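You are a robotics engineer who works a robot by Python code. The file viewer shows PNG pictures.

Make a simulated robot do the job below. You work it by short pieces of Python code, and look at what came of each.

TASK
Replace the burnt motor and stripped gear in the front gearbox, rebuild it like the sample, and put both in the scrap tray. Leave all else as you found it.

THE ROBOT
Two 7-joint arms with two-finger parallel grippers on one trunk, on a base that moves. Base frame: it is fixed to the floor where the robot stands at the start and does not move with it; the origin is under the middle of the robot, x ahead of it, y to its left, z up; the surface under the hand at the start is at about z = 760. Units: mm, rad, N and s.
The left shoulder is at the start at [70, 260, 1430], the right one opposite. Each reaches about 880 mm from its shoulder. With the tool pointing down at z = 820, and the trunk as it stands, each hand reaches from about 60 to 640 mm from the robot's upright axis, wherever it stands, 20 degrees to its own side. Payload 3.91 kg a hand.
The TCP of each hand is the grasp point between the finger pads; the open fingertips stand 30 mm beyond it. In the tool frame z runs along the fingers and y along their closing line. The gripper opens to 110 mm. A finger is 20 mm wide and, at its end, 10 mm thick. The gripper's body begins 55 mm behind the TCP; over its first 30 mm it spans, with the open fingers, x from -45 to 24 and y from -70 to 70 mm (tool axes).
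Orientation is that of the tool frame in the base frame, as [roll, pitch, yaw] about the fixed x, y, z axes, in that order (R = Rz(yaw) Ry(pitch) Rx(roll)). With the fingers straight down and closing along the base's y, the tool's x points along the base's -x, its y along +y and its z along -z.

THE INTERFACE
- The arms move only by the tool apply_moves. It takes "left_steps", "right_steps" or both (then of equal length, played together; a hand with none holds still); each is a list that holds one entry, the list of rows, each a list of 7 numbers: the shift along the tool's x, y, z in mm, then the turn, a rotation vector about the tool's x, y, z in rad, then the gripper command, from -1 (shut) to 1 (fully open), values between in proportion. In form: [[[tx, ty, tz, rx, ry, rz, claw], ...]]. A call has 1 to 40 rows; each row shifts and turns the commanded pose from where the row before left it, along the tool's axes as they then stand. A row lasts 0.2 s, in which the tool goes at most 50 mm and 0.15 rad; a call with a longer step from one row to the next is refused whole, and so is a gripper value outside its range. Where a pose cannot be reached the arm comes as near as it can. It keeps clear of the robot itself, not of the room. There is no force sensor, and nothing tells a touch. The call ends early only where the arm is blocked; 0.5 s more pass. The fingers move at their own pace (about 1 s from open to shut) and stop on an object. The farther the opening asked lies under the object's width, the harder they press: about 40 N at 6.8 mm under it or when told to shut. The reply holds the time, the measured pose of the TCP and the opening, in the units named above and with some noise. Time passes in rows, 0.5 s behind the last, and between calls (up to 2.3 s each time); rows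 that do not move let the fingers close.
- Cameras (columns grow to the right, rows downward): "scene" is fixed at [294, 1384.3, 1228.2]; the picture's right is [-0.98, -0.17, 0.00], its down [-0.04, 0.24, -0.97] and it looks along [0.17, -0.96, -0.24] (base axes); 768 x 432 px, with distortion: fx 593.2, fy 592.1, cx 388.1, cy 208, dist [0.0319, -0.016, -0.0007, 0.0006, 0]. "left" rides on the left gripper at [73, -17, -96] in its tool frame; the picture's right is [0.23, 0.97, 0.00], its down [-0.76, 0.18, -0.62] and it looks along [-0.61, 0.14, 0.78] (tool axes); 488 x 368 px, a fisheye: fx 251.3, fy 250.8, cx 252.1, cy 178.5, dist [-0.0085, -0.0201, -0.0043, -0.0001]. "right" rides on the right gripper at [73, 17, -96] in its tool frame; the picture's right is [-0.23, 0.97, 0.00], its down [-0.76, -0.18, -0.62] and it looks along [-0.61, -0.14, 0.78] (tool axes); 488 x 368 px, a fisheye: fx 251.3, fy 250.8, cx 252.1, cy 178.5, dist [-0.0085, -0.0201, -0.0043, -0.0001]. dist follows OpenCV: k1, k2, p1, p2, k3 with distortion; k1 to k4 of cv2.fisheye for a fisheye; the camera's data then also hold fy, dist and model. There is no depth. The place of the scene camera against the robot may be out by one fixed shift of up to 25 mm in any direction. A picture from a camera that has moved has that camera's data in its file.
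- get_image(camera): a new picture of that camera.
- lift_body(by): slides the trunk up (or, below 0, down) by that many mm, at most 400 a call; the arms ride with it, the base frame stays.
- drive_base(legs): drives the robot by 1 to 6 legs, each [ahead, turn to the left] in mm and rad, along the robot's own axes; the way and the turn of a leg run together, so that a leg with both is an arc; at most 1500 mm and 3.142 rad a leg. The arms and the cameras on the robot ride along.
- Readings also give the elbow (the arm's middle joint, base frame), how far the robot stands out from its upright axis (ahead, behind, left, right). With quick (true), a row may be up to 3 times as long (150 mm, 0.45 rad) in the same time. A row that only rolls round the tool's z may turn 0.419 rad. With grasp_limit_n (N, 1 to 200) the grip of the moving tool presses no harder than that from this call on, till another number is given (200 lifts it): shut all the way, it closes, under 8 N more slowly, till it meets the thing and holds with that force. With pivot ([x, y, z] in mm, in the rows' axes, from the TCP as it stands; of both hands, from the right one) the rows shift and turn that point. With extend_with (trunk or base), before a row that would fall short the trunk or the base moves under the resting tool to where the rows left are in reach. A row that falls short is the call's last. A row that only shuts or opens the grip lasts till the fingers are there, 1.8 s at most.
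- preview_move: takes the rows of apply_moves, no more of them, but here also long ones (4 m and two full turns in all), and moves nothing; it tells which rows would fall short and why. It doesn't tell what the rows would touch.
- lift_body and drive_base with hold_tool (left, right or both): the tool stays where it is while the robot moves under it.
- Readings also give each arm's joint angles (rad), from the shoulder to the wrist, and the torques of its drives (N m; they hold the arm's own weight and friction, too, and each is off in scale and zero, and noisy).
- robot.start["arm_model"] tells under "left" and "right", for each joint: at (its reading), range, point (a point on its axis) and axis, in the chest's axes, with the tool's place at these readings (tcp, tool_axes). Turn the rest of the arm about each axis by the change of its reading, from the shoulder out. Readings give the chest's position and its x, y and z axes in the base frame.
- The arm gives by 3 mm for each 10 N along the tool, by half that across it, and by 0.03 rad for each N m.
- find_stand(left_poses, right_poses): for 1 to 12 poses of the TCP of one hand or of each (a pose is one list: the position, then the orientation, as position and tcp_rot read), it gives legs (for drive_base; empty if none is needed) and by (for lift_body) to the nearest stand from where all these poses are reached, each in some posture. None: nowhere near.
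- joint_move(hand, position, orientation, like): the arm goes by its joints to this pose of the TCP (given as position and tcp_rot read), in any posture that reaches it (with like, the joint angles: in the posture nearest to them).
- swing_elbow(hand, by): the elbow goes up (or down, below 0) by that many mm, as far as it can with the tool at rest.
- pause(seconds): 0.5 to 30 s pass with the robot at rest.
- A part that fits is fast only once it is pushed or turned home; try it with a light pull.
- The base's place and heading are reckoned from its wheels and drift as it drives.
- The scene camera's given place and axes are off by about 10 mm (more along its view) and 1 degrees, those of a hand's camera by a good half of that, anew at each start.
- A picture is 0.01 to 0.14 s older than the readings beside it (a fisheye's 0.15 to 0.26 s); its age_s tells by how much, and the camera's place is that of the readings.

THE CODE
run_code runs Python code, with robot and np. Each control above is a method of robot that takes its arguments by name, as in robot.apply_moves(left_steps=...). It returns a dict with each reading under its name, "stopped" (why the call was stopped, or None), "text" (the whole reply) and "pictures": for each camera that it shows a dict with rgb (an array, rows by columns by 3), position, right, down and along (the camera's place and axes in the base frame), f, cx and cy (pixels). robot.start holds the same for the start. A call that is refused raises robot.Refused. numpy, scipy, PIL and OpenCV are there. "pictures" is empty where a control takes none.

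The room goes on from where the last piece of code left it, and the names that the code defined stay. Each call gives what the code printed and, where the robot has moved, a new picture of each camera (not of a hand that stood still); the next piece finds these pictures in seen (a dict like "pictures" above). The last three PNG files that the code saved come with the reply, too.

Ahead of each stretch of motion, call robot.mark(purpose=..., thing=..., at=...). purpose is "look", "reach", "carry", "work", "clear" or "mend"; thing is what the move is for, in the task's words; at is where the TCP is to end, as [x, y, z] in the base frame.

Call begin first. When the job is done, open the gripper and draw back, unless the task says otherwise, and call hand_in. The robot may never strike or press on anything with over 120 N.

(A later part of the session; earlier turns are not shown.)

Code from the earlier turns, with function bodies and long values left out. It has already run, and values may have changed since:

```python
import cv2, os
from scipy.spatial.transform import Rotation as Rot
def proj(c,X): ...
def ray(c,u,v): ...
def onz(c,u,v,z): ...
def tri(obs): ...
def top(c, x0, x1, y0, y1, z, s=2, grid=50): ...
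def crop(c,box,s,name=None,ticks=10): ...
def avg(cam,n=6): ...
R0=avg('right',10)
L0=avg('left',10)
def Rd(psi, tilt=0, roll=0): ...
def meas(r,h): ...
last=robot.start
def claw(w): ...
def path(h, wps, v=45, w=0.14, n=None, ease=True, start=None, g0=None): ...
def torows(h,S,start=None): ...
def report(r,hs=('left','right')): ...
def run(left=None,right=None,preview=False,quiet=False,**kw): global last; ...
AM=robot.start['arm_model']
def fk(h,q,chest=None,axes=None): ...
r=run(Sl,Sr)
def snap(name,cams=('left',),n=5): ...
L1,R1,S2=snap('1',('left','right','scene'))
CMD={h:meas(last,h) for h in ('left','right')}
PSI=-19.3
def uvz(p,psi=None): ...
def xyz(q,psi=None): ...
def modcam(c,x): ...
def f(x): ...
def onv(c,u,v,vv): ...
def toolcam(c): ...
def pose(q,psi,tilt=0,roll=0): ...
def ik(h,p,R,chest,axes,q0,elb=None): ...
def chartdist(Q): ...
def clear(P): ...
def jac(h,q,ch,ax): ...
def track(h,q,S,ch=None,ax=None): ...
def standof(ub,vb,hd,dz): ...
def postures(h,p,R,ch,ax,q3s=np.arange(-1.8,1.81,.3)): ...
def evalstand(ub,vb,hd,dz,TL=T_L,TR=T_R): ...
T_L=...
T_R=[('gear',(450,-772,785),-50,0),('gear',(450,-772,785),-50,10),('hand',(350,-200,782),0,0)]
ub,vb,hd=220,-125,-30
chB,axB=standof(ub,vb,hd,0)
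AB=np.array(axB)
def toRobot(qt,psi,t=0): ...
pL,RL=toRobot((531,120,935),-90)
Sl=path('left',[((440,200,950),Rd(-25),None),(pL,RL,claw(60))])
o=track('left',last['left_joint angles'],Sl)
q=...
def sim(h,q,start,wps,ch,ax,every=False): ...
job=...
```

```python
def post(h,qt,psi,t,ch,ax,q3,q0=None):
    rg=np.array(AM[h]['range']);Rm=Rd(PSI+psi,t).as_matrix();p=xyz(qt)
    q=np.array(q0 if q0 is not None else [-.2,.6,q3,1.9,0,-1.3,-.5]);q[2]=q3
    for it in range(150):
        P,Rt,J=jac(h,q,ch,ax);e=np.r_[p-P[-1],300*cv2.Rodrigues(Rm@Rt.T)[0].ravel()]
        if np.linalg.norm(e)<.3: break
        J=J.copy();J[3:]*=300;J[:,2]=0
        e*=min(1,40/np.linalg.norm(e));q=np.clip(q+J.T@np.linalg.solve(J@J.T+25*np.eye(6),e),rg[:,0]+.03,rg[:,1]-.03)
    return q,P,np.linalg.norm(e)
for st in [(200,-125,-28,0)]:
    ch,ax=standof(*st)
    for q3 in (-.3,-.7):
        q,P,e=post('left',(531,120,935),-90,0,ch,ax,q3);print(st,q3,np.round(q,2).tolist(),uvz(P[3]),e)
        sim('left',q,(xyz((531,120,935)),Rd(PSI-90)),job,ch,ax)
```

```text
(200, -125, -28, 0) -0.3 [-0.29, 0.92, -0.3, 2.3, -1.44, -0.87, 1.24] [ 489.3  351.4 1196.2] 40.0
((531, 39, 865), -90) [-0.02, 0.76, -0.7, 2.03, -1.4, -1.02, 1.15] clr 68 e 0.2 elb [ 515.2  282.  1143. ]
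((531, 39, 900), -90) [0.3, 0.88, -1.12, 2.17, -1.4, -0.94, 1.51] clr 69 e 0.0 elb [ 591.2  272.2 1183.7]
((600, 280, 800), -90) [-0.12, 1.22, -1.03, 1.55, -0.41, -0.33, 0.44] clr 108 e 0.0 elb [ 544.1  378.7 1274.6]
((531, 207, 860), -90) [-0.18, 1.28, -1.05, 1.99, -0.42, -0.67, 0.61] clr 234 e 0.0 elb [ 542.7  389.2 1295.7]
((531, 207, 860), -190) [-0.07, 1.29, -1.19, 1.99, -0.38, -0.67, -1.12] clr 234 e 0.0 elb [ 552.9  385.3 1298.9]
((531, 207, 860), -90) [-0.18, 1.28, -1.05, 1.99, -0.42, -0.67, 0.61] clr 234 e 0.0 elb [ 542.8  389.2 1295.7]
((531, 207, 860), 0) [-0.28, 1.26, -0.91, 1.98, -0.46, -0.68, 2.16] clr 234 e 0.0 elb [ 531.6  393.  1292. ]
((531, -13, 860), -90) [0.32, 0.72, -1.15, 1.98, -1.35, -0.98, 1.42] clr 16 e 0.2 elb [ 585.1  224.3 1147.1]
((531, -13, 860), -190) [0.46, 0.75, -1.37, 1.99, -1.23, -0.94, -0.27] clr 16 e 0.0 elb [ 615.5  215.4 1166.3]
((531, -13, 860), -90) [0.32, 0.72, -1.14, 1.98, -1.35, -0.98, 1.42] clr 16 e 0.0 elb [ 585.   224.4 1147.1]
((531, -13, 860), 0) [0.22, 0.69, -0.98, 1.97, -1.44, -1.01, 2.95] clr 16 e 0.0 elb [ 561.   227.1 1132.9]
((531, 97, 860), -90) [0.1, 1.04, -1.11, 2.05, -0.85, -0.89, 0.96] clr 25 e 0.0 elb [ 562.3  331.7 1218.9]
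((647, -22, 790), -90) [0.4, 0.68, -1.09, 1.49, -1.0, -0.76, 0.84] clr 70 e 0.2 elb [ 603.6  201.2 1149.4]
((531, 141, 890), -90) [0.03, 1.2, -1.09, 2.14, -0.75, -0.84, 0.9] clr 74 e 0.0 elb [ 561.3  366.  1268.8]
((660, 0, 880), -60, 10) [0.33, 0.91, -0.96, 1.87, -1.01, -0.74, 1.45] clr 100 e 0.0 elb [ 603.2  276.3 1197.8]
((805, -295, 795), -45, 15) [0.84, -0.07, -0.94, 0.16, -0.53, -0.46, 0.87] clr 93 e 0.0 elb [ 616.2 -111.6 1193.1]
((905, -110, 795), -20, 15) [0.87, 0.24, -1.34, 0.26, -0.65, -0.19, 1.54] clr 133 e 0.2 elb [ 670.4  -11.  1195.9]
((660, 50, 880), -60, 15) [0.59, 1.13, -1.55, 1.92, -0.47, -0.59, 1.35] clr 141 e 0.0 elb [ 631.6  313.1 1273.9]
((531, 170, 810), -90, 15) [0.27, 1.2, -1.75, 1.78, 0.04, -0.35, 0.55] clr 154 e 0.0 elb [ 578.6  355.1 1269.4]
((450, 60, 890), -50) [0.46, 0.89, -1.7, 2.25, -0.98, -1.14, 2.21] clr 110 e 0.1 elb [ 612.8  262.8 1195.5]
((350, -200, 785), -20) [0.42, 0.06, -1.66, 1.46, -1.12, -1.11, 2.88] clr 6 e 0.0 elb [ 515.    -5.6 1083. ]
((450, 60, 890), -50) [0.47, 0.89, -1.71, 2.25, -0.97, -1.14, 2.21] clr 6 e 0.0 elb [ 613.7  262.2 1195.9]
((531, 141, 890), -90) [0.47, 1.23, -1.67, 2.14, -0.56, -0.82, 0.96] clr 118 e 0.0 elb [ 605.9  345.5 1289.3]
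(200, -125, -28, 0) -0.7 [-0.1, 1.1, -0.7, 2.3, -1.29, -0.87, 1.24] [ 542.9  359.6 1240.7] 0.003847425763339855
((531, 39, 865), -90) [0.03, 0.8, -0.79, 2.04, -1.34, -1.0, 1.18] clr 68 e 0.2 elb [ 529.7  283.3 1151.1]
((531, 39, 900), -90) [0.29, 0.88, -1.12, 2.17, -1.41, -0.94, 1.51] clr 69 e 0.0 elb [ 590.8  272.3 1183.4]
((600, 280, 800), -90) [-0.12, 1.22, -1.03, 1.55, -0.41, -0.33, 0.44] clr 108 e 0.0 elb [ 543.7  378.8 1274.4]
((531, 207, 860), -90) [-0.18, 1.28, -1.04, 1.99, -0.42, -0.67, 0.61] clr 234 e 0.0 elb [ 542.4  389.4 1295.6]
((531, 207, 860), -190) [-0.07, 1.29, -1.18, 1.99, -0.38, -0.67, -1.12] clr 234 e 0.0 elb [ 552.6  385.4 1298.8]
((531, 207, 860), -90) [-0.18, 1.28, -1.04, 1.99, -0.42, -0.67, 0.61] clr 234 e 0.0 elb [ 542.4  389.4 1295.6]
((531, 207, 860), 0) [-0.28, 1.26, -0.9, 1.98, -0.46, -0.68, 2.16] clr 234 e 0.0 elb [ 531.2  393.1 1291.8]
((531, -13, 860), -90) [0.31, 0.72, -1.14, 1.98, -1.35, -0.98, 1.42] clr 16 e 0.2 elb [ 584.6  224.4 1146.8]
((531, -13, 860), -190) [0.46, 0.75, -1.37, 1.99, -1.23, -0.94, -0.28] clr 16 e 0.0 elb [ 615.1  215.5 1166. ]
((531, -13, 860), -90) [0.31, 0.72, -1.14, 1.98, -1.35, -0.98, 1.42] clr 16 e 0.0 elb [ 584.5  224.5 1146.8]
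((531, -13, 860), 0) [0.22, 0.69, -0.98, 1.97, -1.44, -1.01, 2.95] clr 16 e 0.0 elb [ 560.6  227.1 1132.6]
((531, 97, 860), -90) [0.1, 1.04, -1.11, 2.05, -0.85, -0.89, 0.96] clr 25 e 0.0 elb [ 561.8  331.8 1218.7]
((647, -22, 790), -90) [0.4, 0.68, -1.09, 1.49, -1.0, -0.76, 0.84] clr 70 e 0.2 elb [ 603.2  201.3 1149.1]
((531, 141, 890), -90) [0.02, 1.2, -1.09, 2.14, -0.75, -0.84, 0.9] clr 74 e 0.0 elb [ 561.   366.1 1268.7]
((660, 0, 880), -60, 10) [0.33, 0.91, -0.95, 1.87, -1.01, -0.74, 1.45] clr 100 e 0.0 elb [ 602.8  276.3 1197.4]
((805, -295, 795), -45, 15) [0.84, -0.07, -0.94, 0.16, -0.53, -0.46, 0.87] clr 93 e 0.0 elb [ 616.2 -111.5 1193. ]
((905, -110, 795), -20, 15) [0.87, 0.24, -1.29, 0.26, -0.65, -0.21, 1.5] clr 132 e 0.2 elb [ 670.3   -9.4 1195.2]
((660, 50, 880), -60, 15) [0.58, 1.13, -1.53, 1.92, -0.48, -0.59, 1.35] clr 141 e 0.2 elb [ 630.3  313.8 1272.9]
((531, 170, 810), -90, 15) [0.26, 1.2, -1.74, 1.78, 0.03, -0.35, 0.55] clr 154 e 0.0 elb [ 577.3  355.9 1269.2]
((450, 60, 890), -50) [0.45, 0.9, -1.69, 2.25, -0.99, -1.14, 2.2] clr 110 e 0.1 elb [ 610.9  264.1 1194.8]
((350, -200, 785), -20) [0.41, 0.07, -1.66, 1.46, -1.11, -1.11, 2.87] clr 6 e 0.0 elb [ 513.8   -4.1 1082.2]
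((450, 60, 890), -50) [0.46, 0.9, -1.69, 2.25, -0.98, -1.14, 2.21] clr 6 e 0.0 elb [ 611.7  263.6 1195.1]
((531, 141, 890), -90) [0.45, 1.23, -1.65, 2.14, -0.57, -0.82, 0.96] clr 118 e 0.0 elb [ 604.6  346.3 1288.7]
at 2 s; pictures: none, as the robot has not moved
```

```python
st=(200,-125,-26,0);ch,ax=standof(*st)
for spot in [(350,-110),(365,-50),(400,-20)]:
    print('SPOT',spot)
    q,P,e=post('right',(450,-772,790),-45,20,ch,ax,0,[.3,.3,0,1.,0,-1,0]);print(np.round(q,2).tolist(),e)
    sim('right',q,(xyz((450,-772,790)),Rd(PSI-45,20)),[((400,-720,860),-45,20),((330,-500,850),-10,20),((320,-250,850),30,20),((spot[0]-10,spot[1]-10,790),55,20)],ch,ax)
    q,P,e=post('left',(531,170,810),-90,15,ch,ax,-1.3,[0.26,1.2,-1.5,1.78,0.03,-0.35,0.55])
    sim('left',q,(xyz((531,170,810)),Rd(PSI-90,15)),[((531,170,890),-90,15),((420,30,880),-90),((*spot,785),-90),((420,30,880),-90),((531,141,890),-90)],ch,ax)
```

```text
SPOT (350, -110)
[0.21, 0.4, 0.0, 1.02, -0.44, -0.84, 0.7] 0.06708519482419281
((400, -720, 860), -45, 20) [-0.03, 0.35, 0.24, 1.55, -0.76, -1.13, 0.91] clr 167 e 0.0 elb [ 104.5 -521.6 1077.6]
((330, -500, 850), -10, 20) [-0.46, 0.34, -0.07, 1.98, -0.57, -1.04, 0.54] clr 135 e 0.0 elb [ -24.5 -444.  1097.4]
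((320, -250, 850), 30, 20) [-0.48, 0.25, -0.83, 1.98, 0.32, -1.11, -0.48] clr 156 e 0.0 elb [ -20.5 -384.4 1091. ]
((340, -120, 790), 55, 20) [-0.32, 0.05, -1.03, 1.57, 0.2, -1.02, -0.63] clr 99 e 0.0 elb [  57.4 -335.8 1066.2]
((531, 170, 890), -90, 15) [0.0, 1.36, -1.28, 2.05, -0.2, -0.44, 0.53] clr 234 e 0.0 elb [ 544.5  401.7 1323.8]
((420, 30, 880), -90) [0.44, 0.68, -1.67, 2.2, -1.36, -1.18, 1.88] clr 68 e 0.1 elb [ 588.8  214.6 1146.8]
((350, -110, 785), -90) [0.39, 0.26, -1.75, 1.67, -1.0, -1.17, 1.6] clr 24 e 0.2 elb [ 530.4   79.5 1083.5]
((420, 30, 880), -90) [0.42, 0.69, -1.64, 2.2, -1.37, -1.19, 1.87] clr 26 e 0.2 elb [ 584.7  217.4 1145.1]
((531, 141, 890), -90) [0.36, 1.2, -1.47, 2.13, -0.7, -0.82, 0.97] clr 107 e 0.0 elb [ 581.9  358.1 1276.5]
SPOT (365, -50)
[0.21, 0.4, 0.0, 1.02, -0.44, -0.84, 0.7] 0.06708519482419281
((400, -720, 860), -45, 20) [-0.03, 0.35, 0.24, 1.55, -0.76, -1.13, 0.91] clr 167 e 0.0 elb [ 104.5 -521.6 1077.6]
((330, -500, 850), -10, 20) [-0.46, 0.34, -0.07, 1.98, -0.57, -1.04, 0.54] clr 135 e 0.0 elb [ -24.5 -444.  1097.4]
((320, -250, 850), 30, 20) [-0.48, 0.25, -0.83, 1.98, 0.32, -1.11, -0.48] clr 156 e 0.0 elb [ -20.5 -384.4 1091. ]
((355, -60, 790), 55, 20) [-0.29, -0.08, -1.13, 1.41, 0.33, -0.99, -0.67] clr 86 e 0.0 elb [  88.8 -293.6 1068.3]
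((531, 170, 890), -90, 15) [0.0, 1.36, -1.28, 2.05, -0.2, -0.44, 0.53] clr 234 e 0.0 elb [ 544.5  401.7 1323.8]
((420, 30, 880), -90) [0.44, 0.68, -1.67, 2.2, -1.36, -1.18, 1.88] clr 68 e 0.1 elb [ 588.8  214.6 1146.8]
((365, -50, 785), -90) [0.37, 0.45, -1.8, 1.79, -0.76, -1.18, 1.39] clr 34 e 0.2 elb [ 546.8  146.7 1098.2]
((420, 30, 880), -90) [0.39, 0.69, -1.59, 2.2, -1.4, -1.19, 1.86] clr 39 e 0.2 elb [ 578.   221.7 1142.4]
((531, 141, 890), -90) [0.32, 1.2, -1.41, 2.13, -0.72, -0.82, 0.96] clr 107 e 0.0 elb [ 577.3  360.1 1274.2]
SPOT (400, -20)
[0.21, 0.4, 0.0, 1.02, -0.44, -0.84, 0.7] 0.06708519482419281
((400, -720, 860), -45, 20) [-0.03, 0.35, 0.24, 1.55, -0.76, -1.13, 0.91] clr 167 e 0.0 elb [ 104.5 -521.6 1077.6]
((330, -500, 850), -10, 20) [-0.46, 0.34, -0.07, 1.98, -0.57, -1.04, 0.54] clr 135 e 0.0 elb [ -24.5 -444.  1097.4]
((320, -250, 850), 30, 20) [-0.48, 0.25, -0.83, 1.98, 0.32, -1.11, -0.48] clr 156 e 0.0 elb [ -20.5 -384.4 1091. ]
((390, -30, 790), 55, 20) [-0.24, -0.2, -1.13, 1.26, 0.33, -0.97, -0.66] clr 56 e 0.0 elb [ 127.3 -265.8 1072.4]
((531, 170, 890), -90, 15) [0.0, 1.36, -1.28, 2.05, -0.2, -0.44, 0.53] clr 234 e 0.0 elb [ 544.5  401.7 1323.8]
((420, 30, 880), -90) [0.44, 0.68, -1.67, 2.2, -1.36, -1.18, 1.88] clr 68 e 0.1 elb [ 588.8  214.6 1146.8]
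((400, -20, 785), -90) [0.36, 0.58, -1.75, 1.83, -0.65, -1.12, 1.21] clr 42 e 0.0 elb [ 558.4  190.6 1116.7]
((420, 30, 880), -90) [0.37, 0.69, -1.57, 2.2, -1.42, -1.19, 1.85] clr 53 e 0.0 elb [ 574.   223.9 1140.8]
((531, 141, 890), -90) [0.29, 1.2, -1.38, 2.13, -0.73, -0.82, 0.96] clr 107 e 0.0 elb [ 574.6  361.3 1272.8]
at 2 s; pictures: none, as the robot has not moved
```

```python
ub,vb,hd=204,-118,-30
chB,axB=standof(ub,vb,hd,0);AB=np.array(axB)
qh,P,e=post('left',(531,125,925),-90,0,chB,axB,-0.95);print(np.round(qh,2).tolist(),e,uvz(P[3]))
pL,RL=toRobot((531,125,925),-90);print(pL)
q0=np.array(last['left_joint angles'])
for t in np.linspace(0,1,9):
    P,Rt=fk('left',q0+t*(qh-q0));print(round(t,2),'tips',uvz(P[-1]+30*Rt[:,2]),'cam',uvz(P[-1]+Rt@[80,-17,-96]),'elb',P[3])
Sr=path('right',[((615,-370,1105),Rd(-42,27))])
run(right=Sr,preview=True)
```

```text
[-0.02, 1.19, -0.95, 2.28, -1.01, -0.9, 1.15] 0.007414742710983229 [ 578.4  360.3 1264.9]
[161.7 373.9 925. ]
0.0 tips [489.1 233.6 926.7] cam [ 412.   205.7 1052.7] elb [ 255.   180.2 1108.7]
0.12 tips [478.3 302.7 911.3] cam [ 385.8  258.5 1021.1] elb [ 238.4  242.2 1090.8]
0.25 tips [457.2 353.  902.5] cam [351.2 303.5 996.7] elb [ 217.   304.8 1083.4]
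0.38 tips [424.7 384.3 895.3] cam [307.8 340.  978.6] elb [ 192.3  366.3 1087.3]
0.5 tips [378.6 399.7 886.8] cam [255.1 368.8 966.5] elb [ 166.3  425.  1102.7]
0.62 tips [316.  404.1 877.2] cam [192.3 391.4 961.4] elb [ 140.9  479.2 1129.1]
0.75 tips [235.6 403.4 870.6] cam [119.9 410.5 966.1] elb [ 117.9  527.5 1165.8]
0.88 tips [138.5 402.8 873.9] cam [ 40.1 428.  984.6] elb [  98.9  568.5 1211.6]
1.0 tips [ 29.5 405.9 894.9] cam [ -42.3  445.2 1020.9] elb [  85.3  600.9 1264.8]
3 rows every row is in reach
at 2 s; pictures: scene
```

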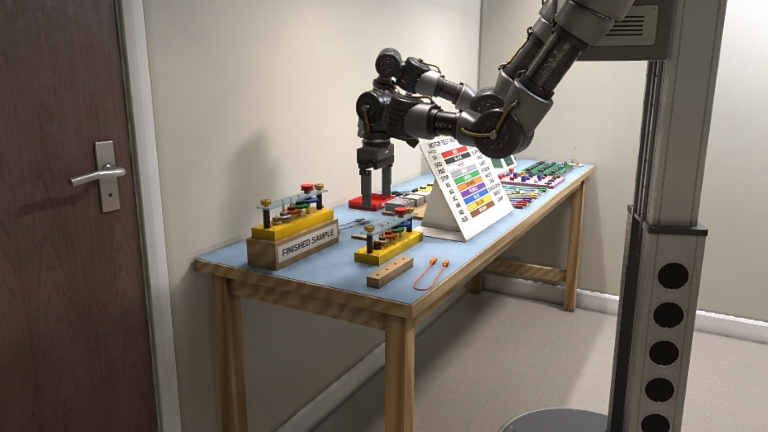

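```python
robot.mark(purpose='reach',thing='front gearbox',at=[float(x) for x in xyz((531,125,925))])
run(right=Sr)
last=robot.joint_move(hand='left',position=[float(x) for x in pL],orientation=[float(x) for x in RL.as_euler('xyz')],like=[float(x) for x in qh])
CMD['left']=(pL,RL);report(last)
assert last['stopped'] is None and last['right_position'][2]>1095
last=robot.drive_base(legs=[[0,float(np.radians(-49.3))],[236,0]])
print(last['text'])
CMD={h:meas(last,h) for h in ('left','right')}
print(uvz(CMD['left'][0]),uvz(CMD['right'][0]),uvz(last['chest position']))
L2,R2,S3=snap('2',('left','right','scene'))
crop(L2,(0,0,488,290),3.2,'a.png',20);crop(R2,(0,0,488,290),3.2,'b.png',20)
```

```text
right p [ 616.1 -371.  1101.7] err [ 1.1 -1.  -3.3] rot err deg [0.03, 0.3, 0.1] w 110.2 q [0.52, 0.26, -0.11, 1.67, -0.12, -1.83, 0.86] elb [279.5, -355.4, 1130.9]
t 3.0 stopped None chest [0.5, -0.7, 1430.6]
left p [160.7 373.9 925. ] err [-1. -0.  0.] rot err deg [0.02, -0.03, -0.08] w 109.9 q [-0.03, 1.18, -0.93, 2.28, -1.01, -0.9, 1.15] elb [83.0, 602.9, 1264.0]
right p [ 616.2 -371.1 1101.6] err [ 1.2 -1.1 -3.4] rot err deg [0.03, 0.3, 0.1] w 110.2 q [0.52, 0.26, -0.11, 1.67, -0.12, -1.83, 0.86] elb [278.3, -356.0, 1133.2]
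t 6.3 stopped None chest [0.2, 1.2, 1432.1]
time: 10.5
left_position: [546.1, -52.9, 925.4]
left_tcp_rot: [3.139, 0.0, 1.246]
left_grip_width: 109.9
left_joint angles: [-0.031, 1.182, -0.932, 2.278, -1.009, -0.901, 1.147]
left_joint torques: [2.64, 8.52, 4.71, 6.85, 0.2, -0.12, 0.0]
left_elbow: [666.6, 153.1, 1263.3]
right_position: [289.4, -886.4, 1103.4]
right_tcp_rot: [-3.141, 0.472, 1.563]
right_grip_width: 110.2
right_joint angles: [0.522, 0.264, -0.112, 1.667, -0.119, -1.827, 0.857]
right_joint torques: [18.17, 4.9, 3.27, 6.68, 0.01, 0.63, -0.2]
right_elbow: [80.7, -624.6, 1129.7]
trunk travel left (down, up): [-942.0, -2.0]
robot x, y, heading: [165.9, -179.0, -0.844]
stands out: [673.0, 284.0, 678.0, 435.0]
chest position: [160.1, -179.1, 1431.3]
chest axes: [[0.6621, -0.7494, 0.0023], [0.7494, 0.6621, 0.0], [-0.0015, 0.0017, 1.0]]
[532.9 130.6 925.4] [ 566.1 -740.9 1103.4] [ 210.3 -116.1 1431.3]
at 10 s; pictures: scene, right, left, a.png, b.png
```

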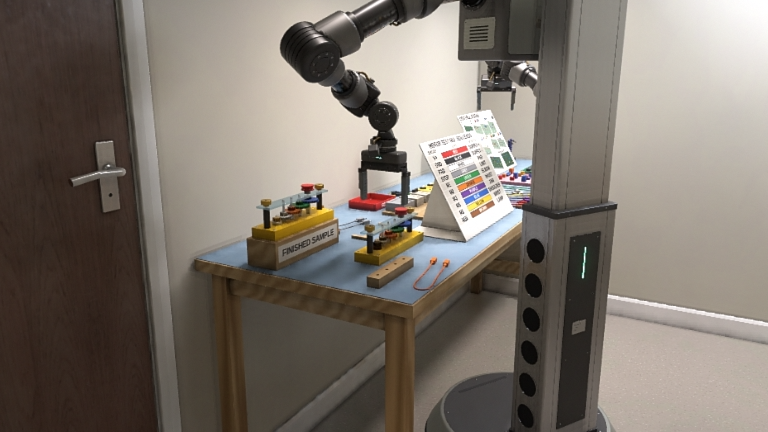

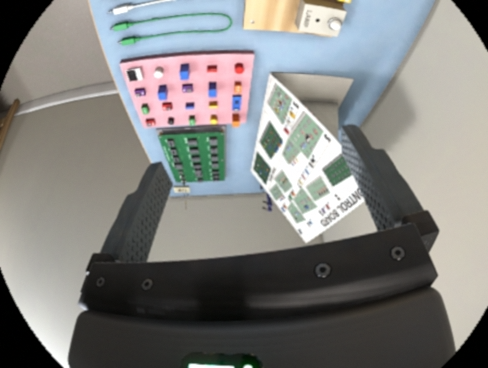

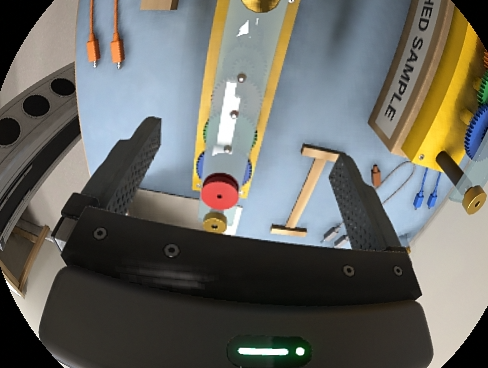

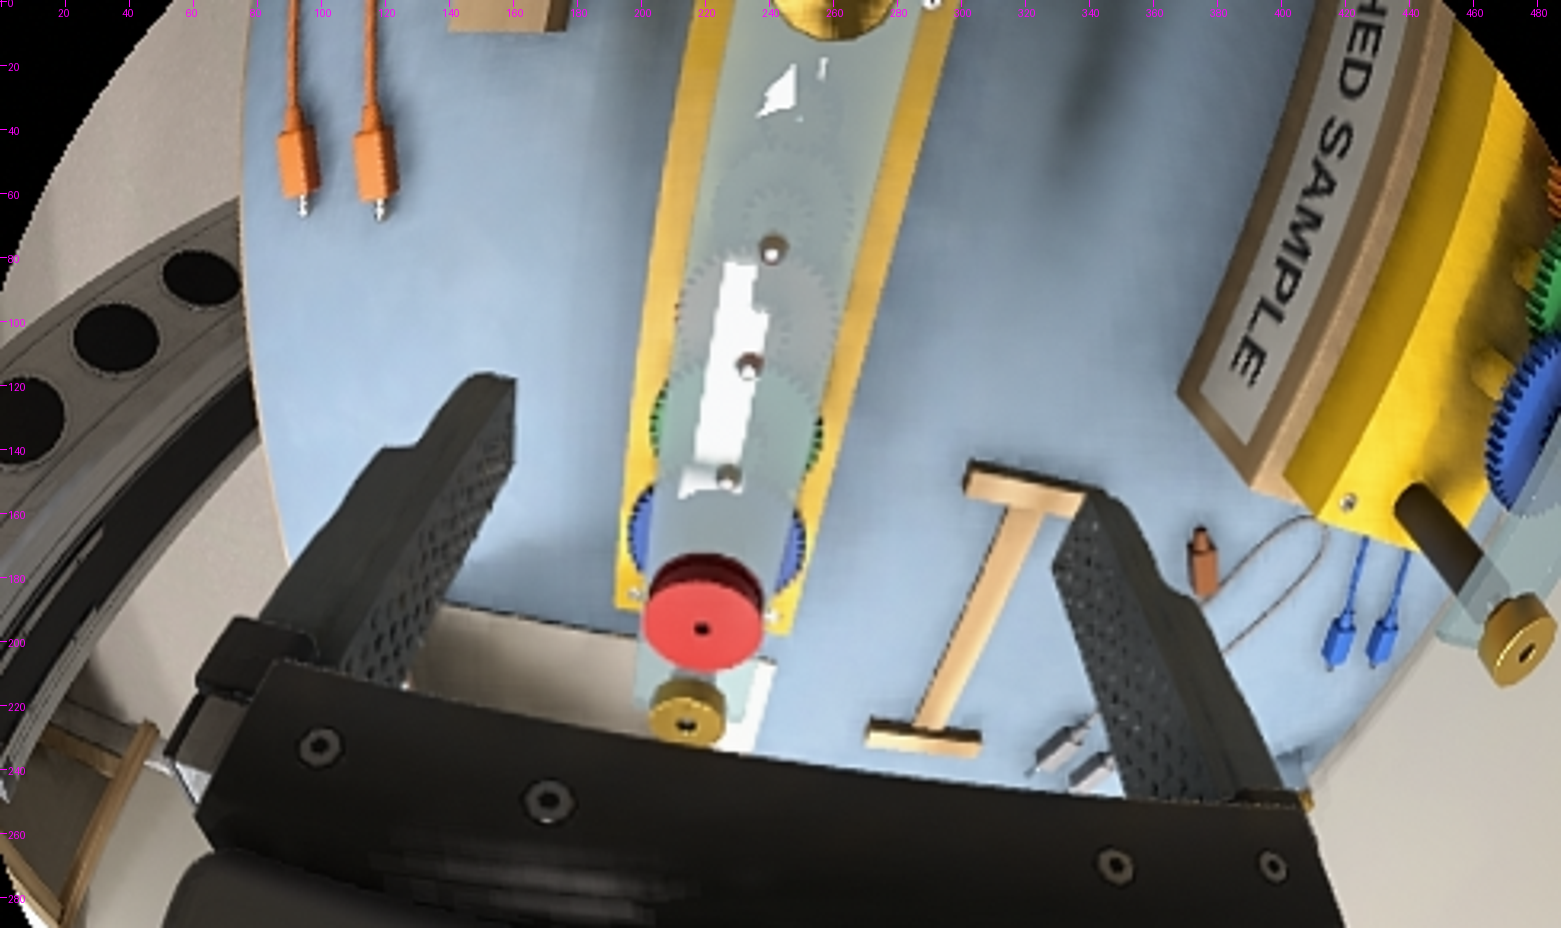

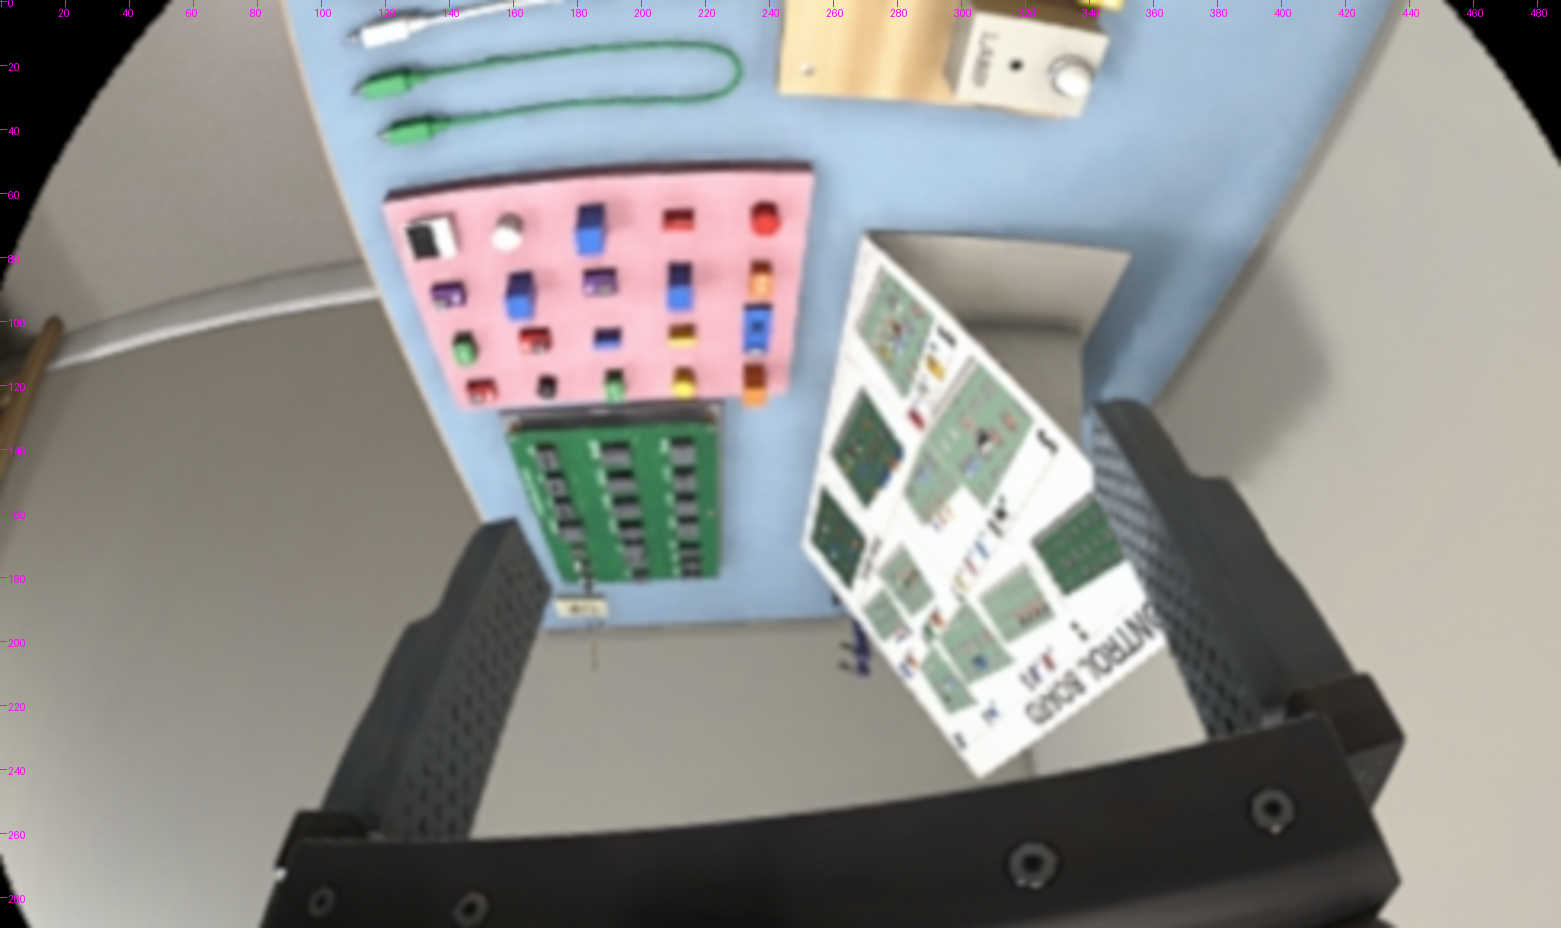

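```python
g=[robot.get_image(camera='left') for i in range(20)]
print(g[0].keys())
pp=np.array([x['pictures']['left']['position'] for x in g]);aa=np.array([x['pictures']['left']['along'] for x in g])
print(pp.mean(0),np.round(pp.std(0),2).tolist(),np.round(aa.std(0)*1000,2).tolist())
ii=np.array([x['pictures']['left']['rgb'] for x in g]).astype(float);print(ii.std(0).mean())
for c in (last['pictures'] if last['pictures'] else seen).items(): print(c[0],c[1]['position'])
for rr in (robot.start,r):
  for h in ('left','right'):
    c=dict(rr['pictures'][h]);c['meas']=meas(rr,h);t=toolcam(c);print(h,np.round(t['position'],2).tolist(),[np.round(t[k],4).tolist() for k in ('right','down','along')])
crop(L2,(180,130,320,250),11,'a.png',5);crop(L2,(190,0,310,130),9,'b.png',5)
```

```text
dict_keys(['stopped', 'text', 'taken', 'pictures'])
[ 554.    21.2 1020.9] [0.0, 0.0, 0.0] [0.0, 0.0, 0.0]
4.569114476690211
scene [ 294.4 1384.4 1228.2]
right [ 306.1 -779.6 1156.2]
left [ 554.    21.2 1020.9]
left [74.19, -17.49, -92.91] [[0.2292, 0.9735, 0.0019], [-0.7612, 0.1803, -0.6229], [-0.6066, 0.1413, 0.7824]]
right [72.52, 15.74, -95.58] [[-0.2244, 0.9745, 0.0002], [-0.7622, -0.1754, -0.6232], [-0.6073, -0.1401, 0.7821]]
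Traceback (most recent call last):
  File "code22", line 10, in <module>
    c=dict(rr['pictures'][h]);c['meas']=meas(rr,h);t=toolcam(c);print(h,np.round(t['position'],2).tolist(),[np.round(t[k],4).tolist() for k in ('right','down','along')])
           ~~~~~~~~~~~~~~^^^
KeyError: 'left'
at 10 s; pictures: none, as the robot has not moved
```

```python
np.set_printoptions(precision=2,suppress=True,linewidth=160)
for nm,c,rr,h in [('L0',L0,robot.start,'left'),('L1',L1,r,'left'),('L2',L2,last,'left'),('R0',R0,robot.start,'right'),('R1',R1,r,'right'),('R2',R2,last,'right')]:
    c=dict(c);c['meas']=meas(rr,h);t=toolcam(c)
    P,Rt=fk(h,rr[h+'_joint angles'],rr['chest position'],rr['chest axes'])
    c2=dict(c);c2['meas']=(P[-1],Rot.from_matrix(Rt));t2=toolcam(c2)
    print(nm,t['position'],t['along']*1000,t['right']*1000,'| fk',t2['position'],t2['along']*1000,'fk-meas',P[-1]-c['meas'][0])
crop(L2,(180,130,320,250),11,'a.png',5);crop(L2,(190,0,310,130),9,'b.png',5)
```

```text
L0 [ 74.19 -17.49 -92.91] [-606.62  141.3   782.38] [229.18 973.46   1.88] | fk [ 74.33 -15.98 -93.02] [-605.76  141.62  782.99] fk-meas [ 0.24 -1.55 -0.04]
L1 [ 74.07 -17.27 -95.06] [-605.88  141.19  783.01] [226.7  973.96  -0.3 ] | fk [ 73.47 -17.27 -93.94] [-605.66  141.5   783.13] fk-meas [-0.57  0.07  1.14]
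L2 [ 72.75 -15.91 -95.54] [-606.82  141.21  782.17] [227.17 973.93   0.43] | fk [ 72.21 -18.37 -95.78] [-607.31  139.77  782.05] fk-meas [ 2.69 -0.28 -0.25]
R0 [ 72.52  15.74 -95.58] [-607.32 -140.08  782.08] [-224.45  974.46    0.15] | fk [ 72.81  16.72 -94.53] [-607.16 -140.25  782.17] fk-meas [ 0.3  -0.97  1.06]
R1 [ 73.16  14.75 -94.78] [-606.06 -141.89  782.67] [-226.61  974.02    1.19] | fk [ 74.98  15.45 -93.99] [-604.88 -142.63  783.46] fk-meas [ 0.93 -1.42  1.46]
R2 [ 71.23  15.81 -95.65] [-606.01 -140.86  782.8 ] [-226.21  974.1     0.15] | fk [ 71.94  15.06 -95.38] [-606.   -142.24  782.56] fk-meas [ 0.91 -0.53  0.54]
at 10 s; pictures: a.png, b.png
```

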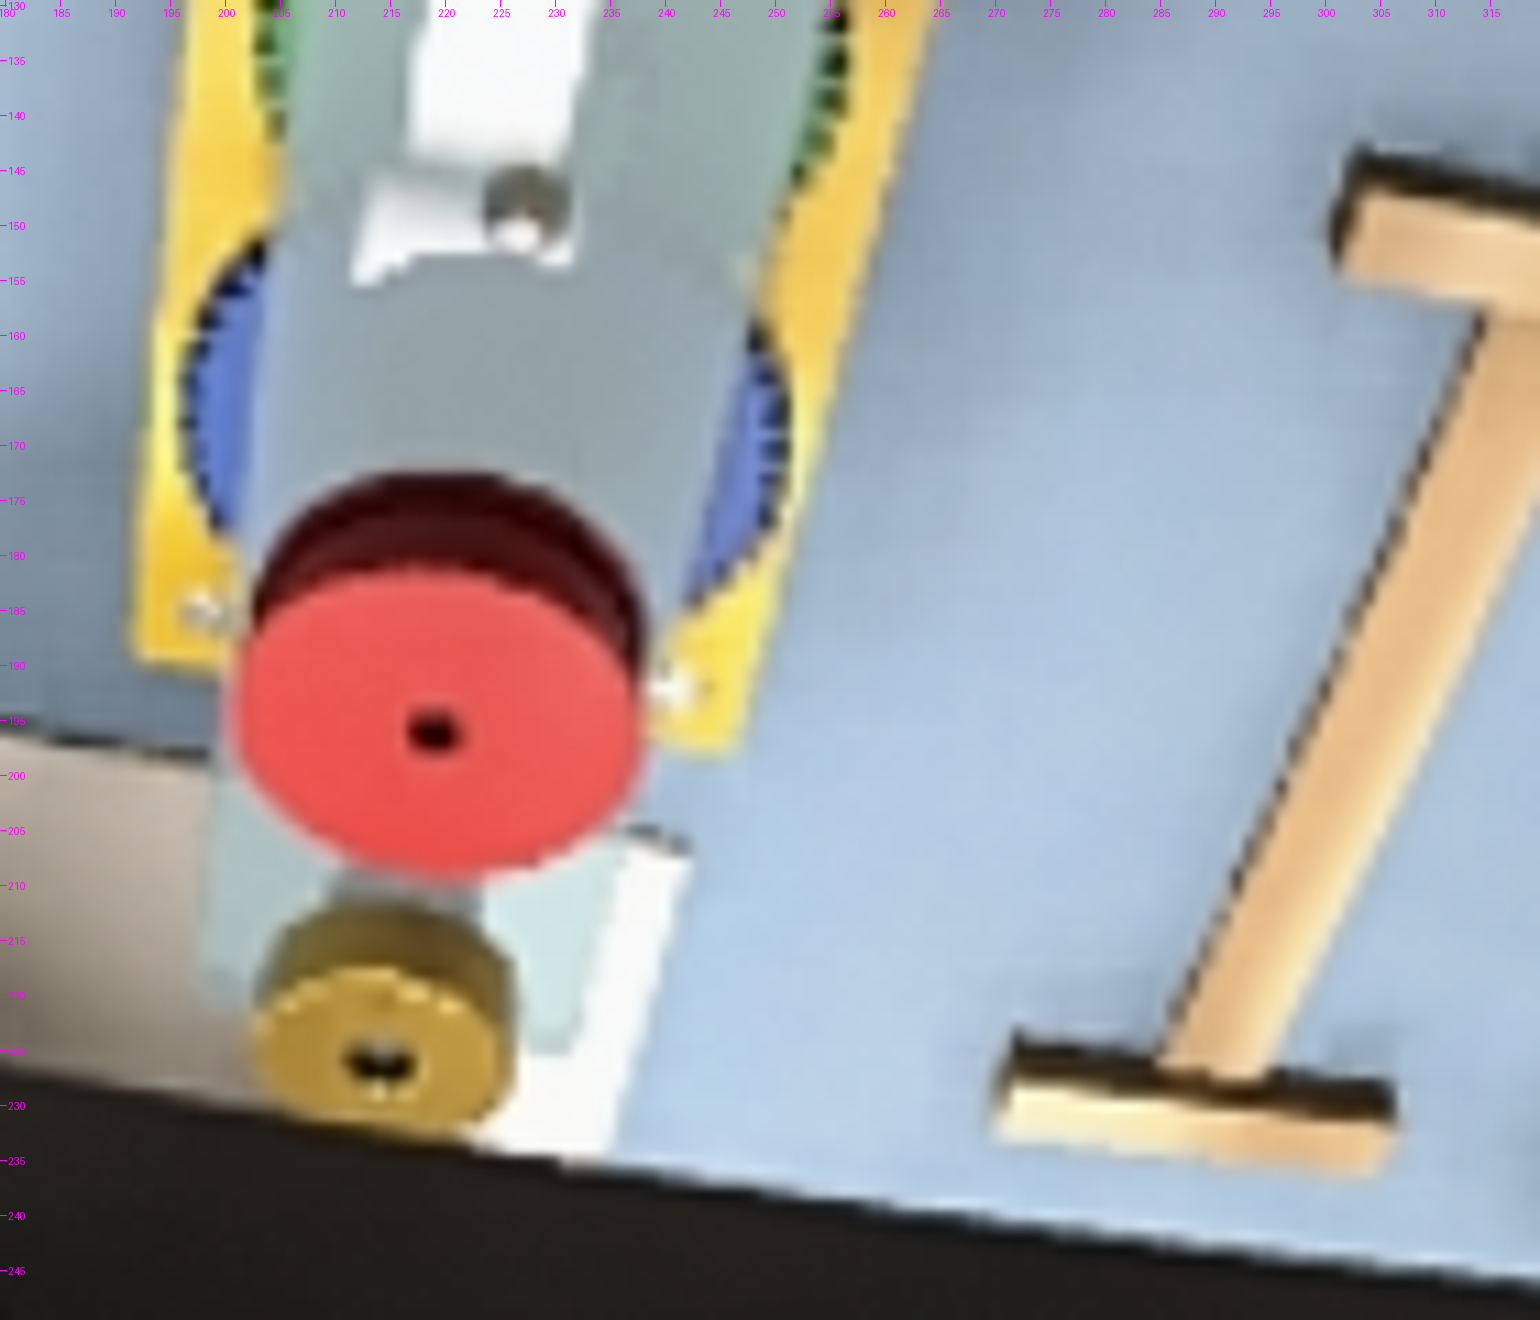

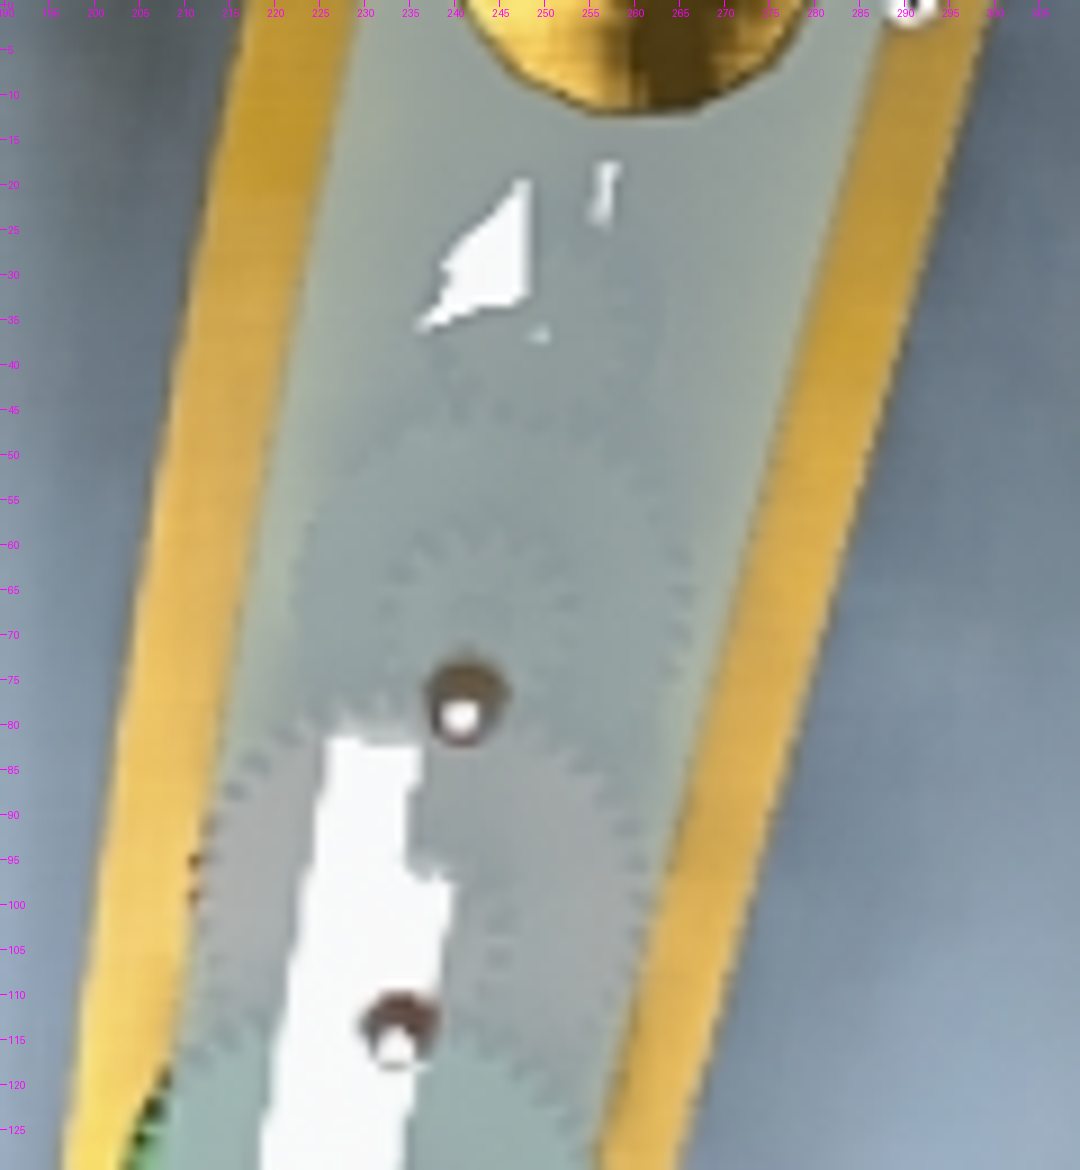

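```python
def gam(c,g=0.6):
    return (255*(c['rgb']/255.)**g).astype(np.uint8)
crop(gam(L2),(100,105,180,225),10,'a.png',5);crop(gam(L2),(315,140,405,260),10,'b.png',5);crop(gam(L1),(50,180,420,300),4,'c.png',10)
```

```text
at 10 s; pictures: a.png, b.png, c.png
```

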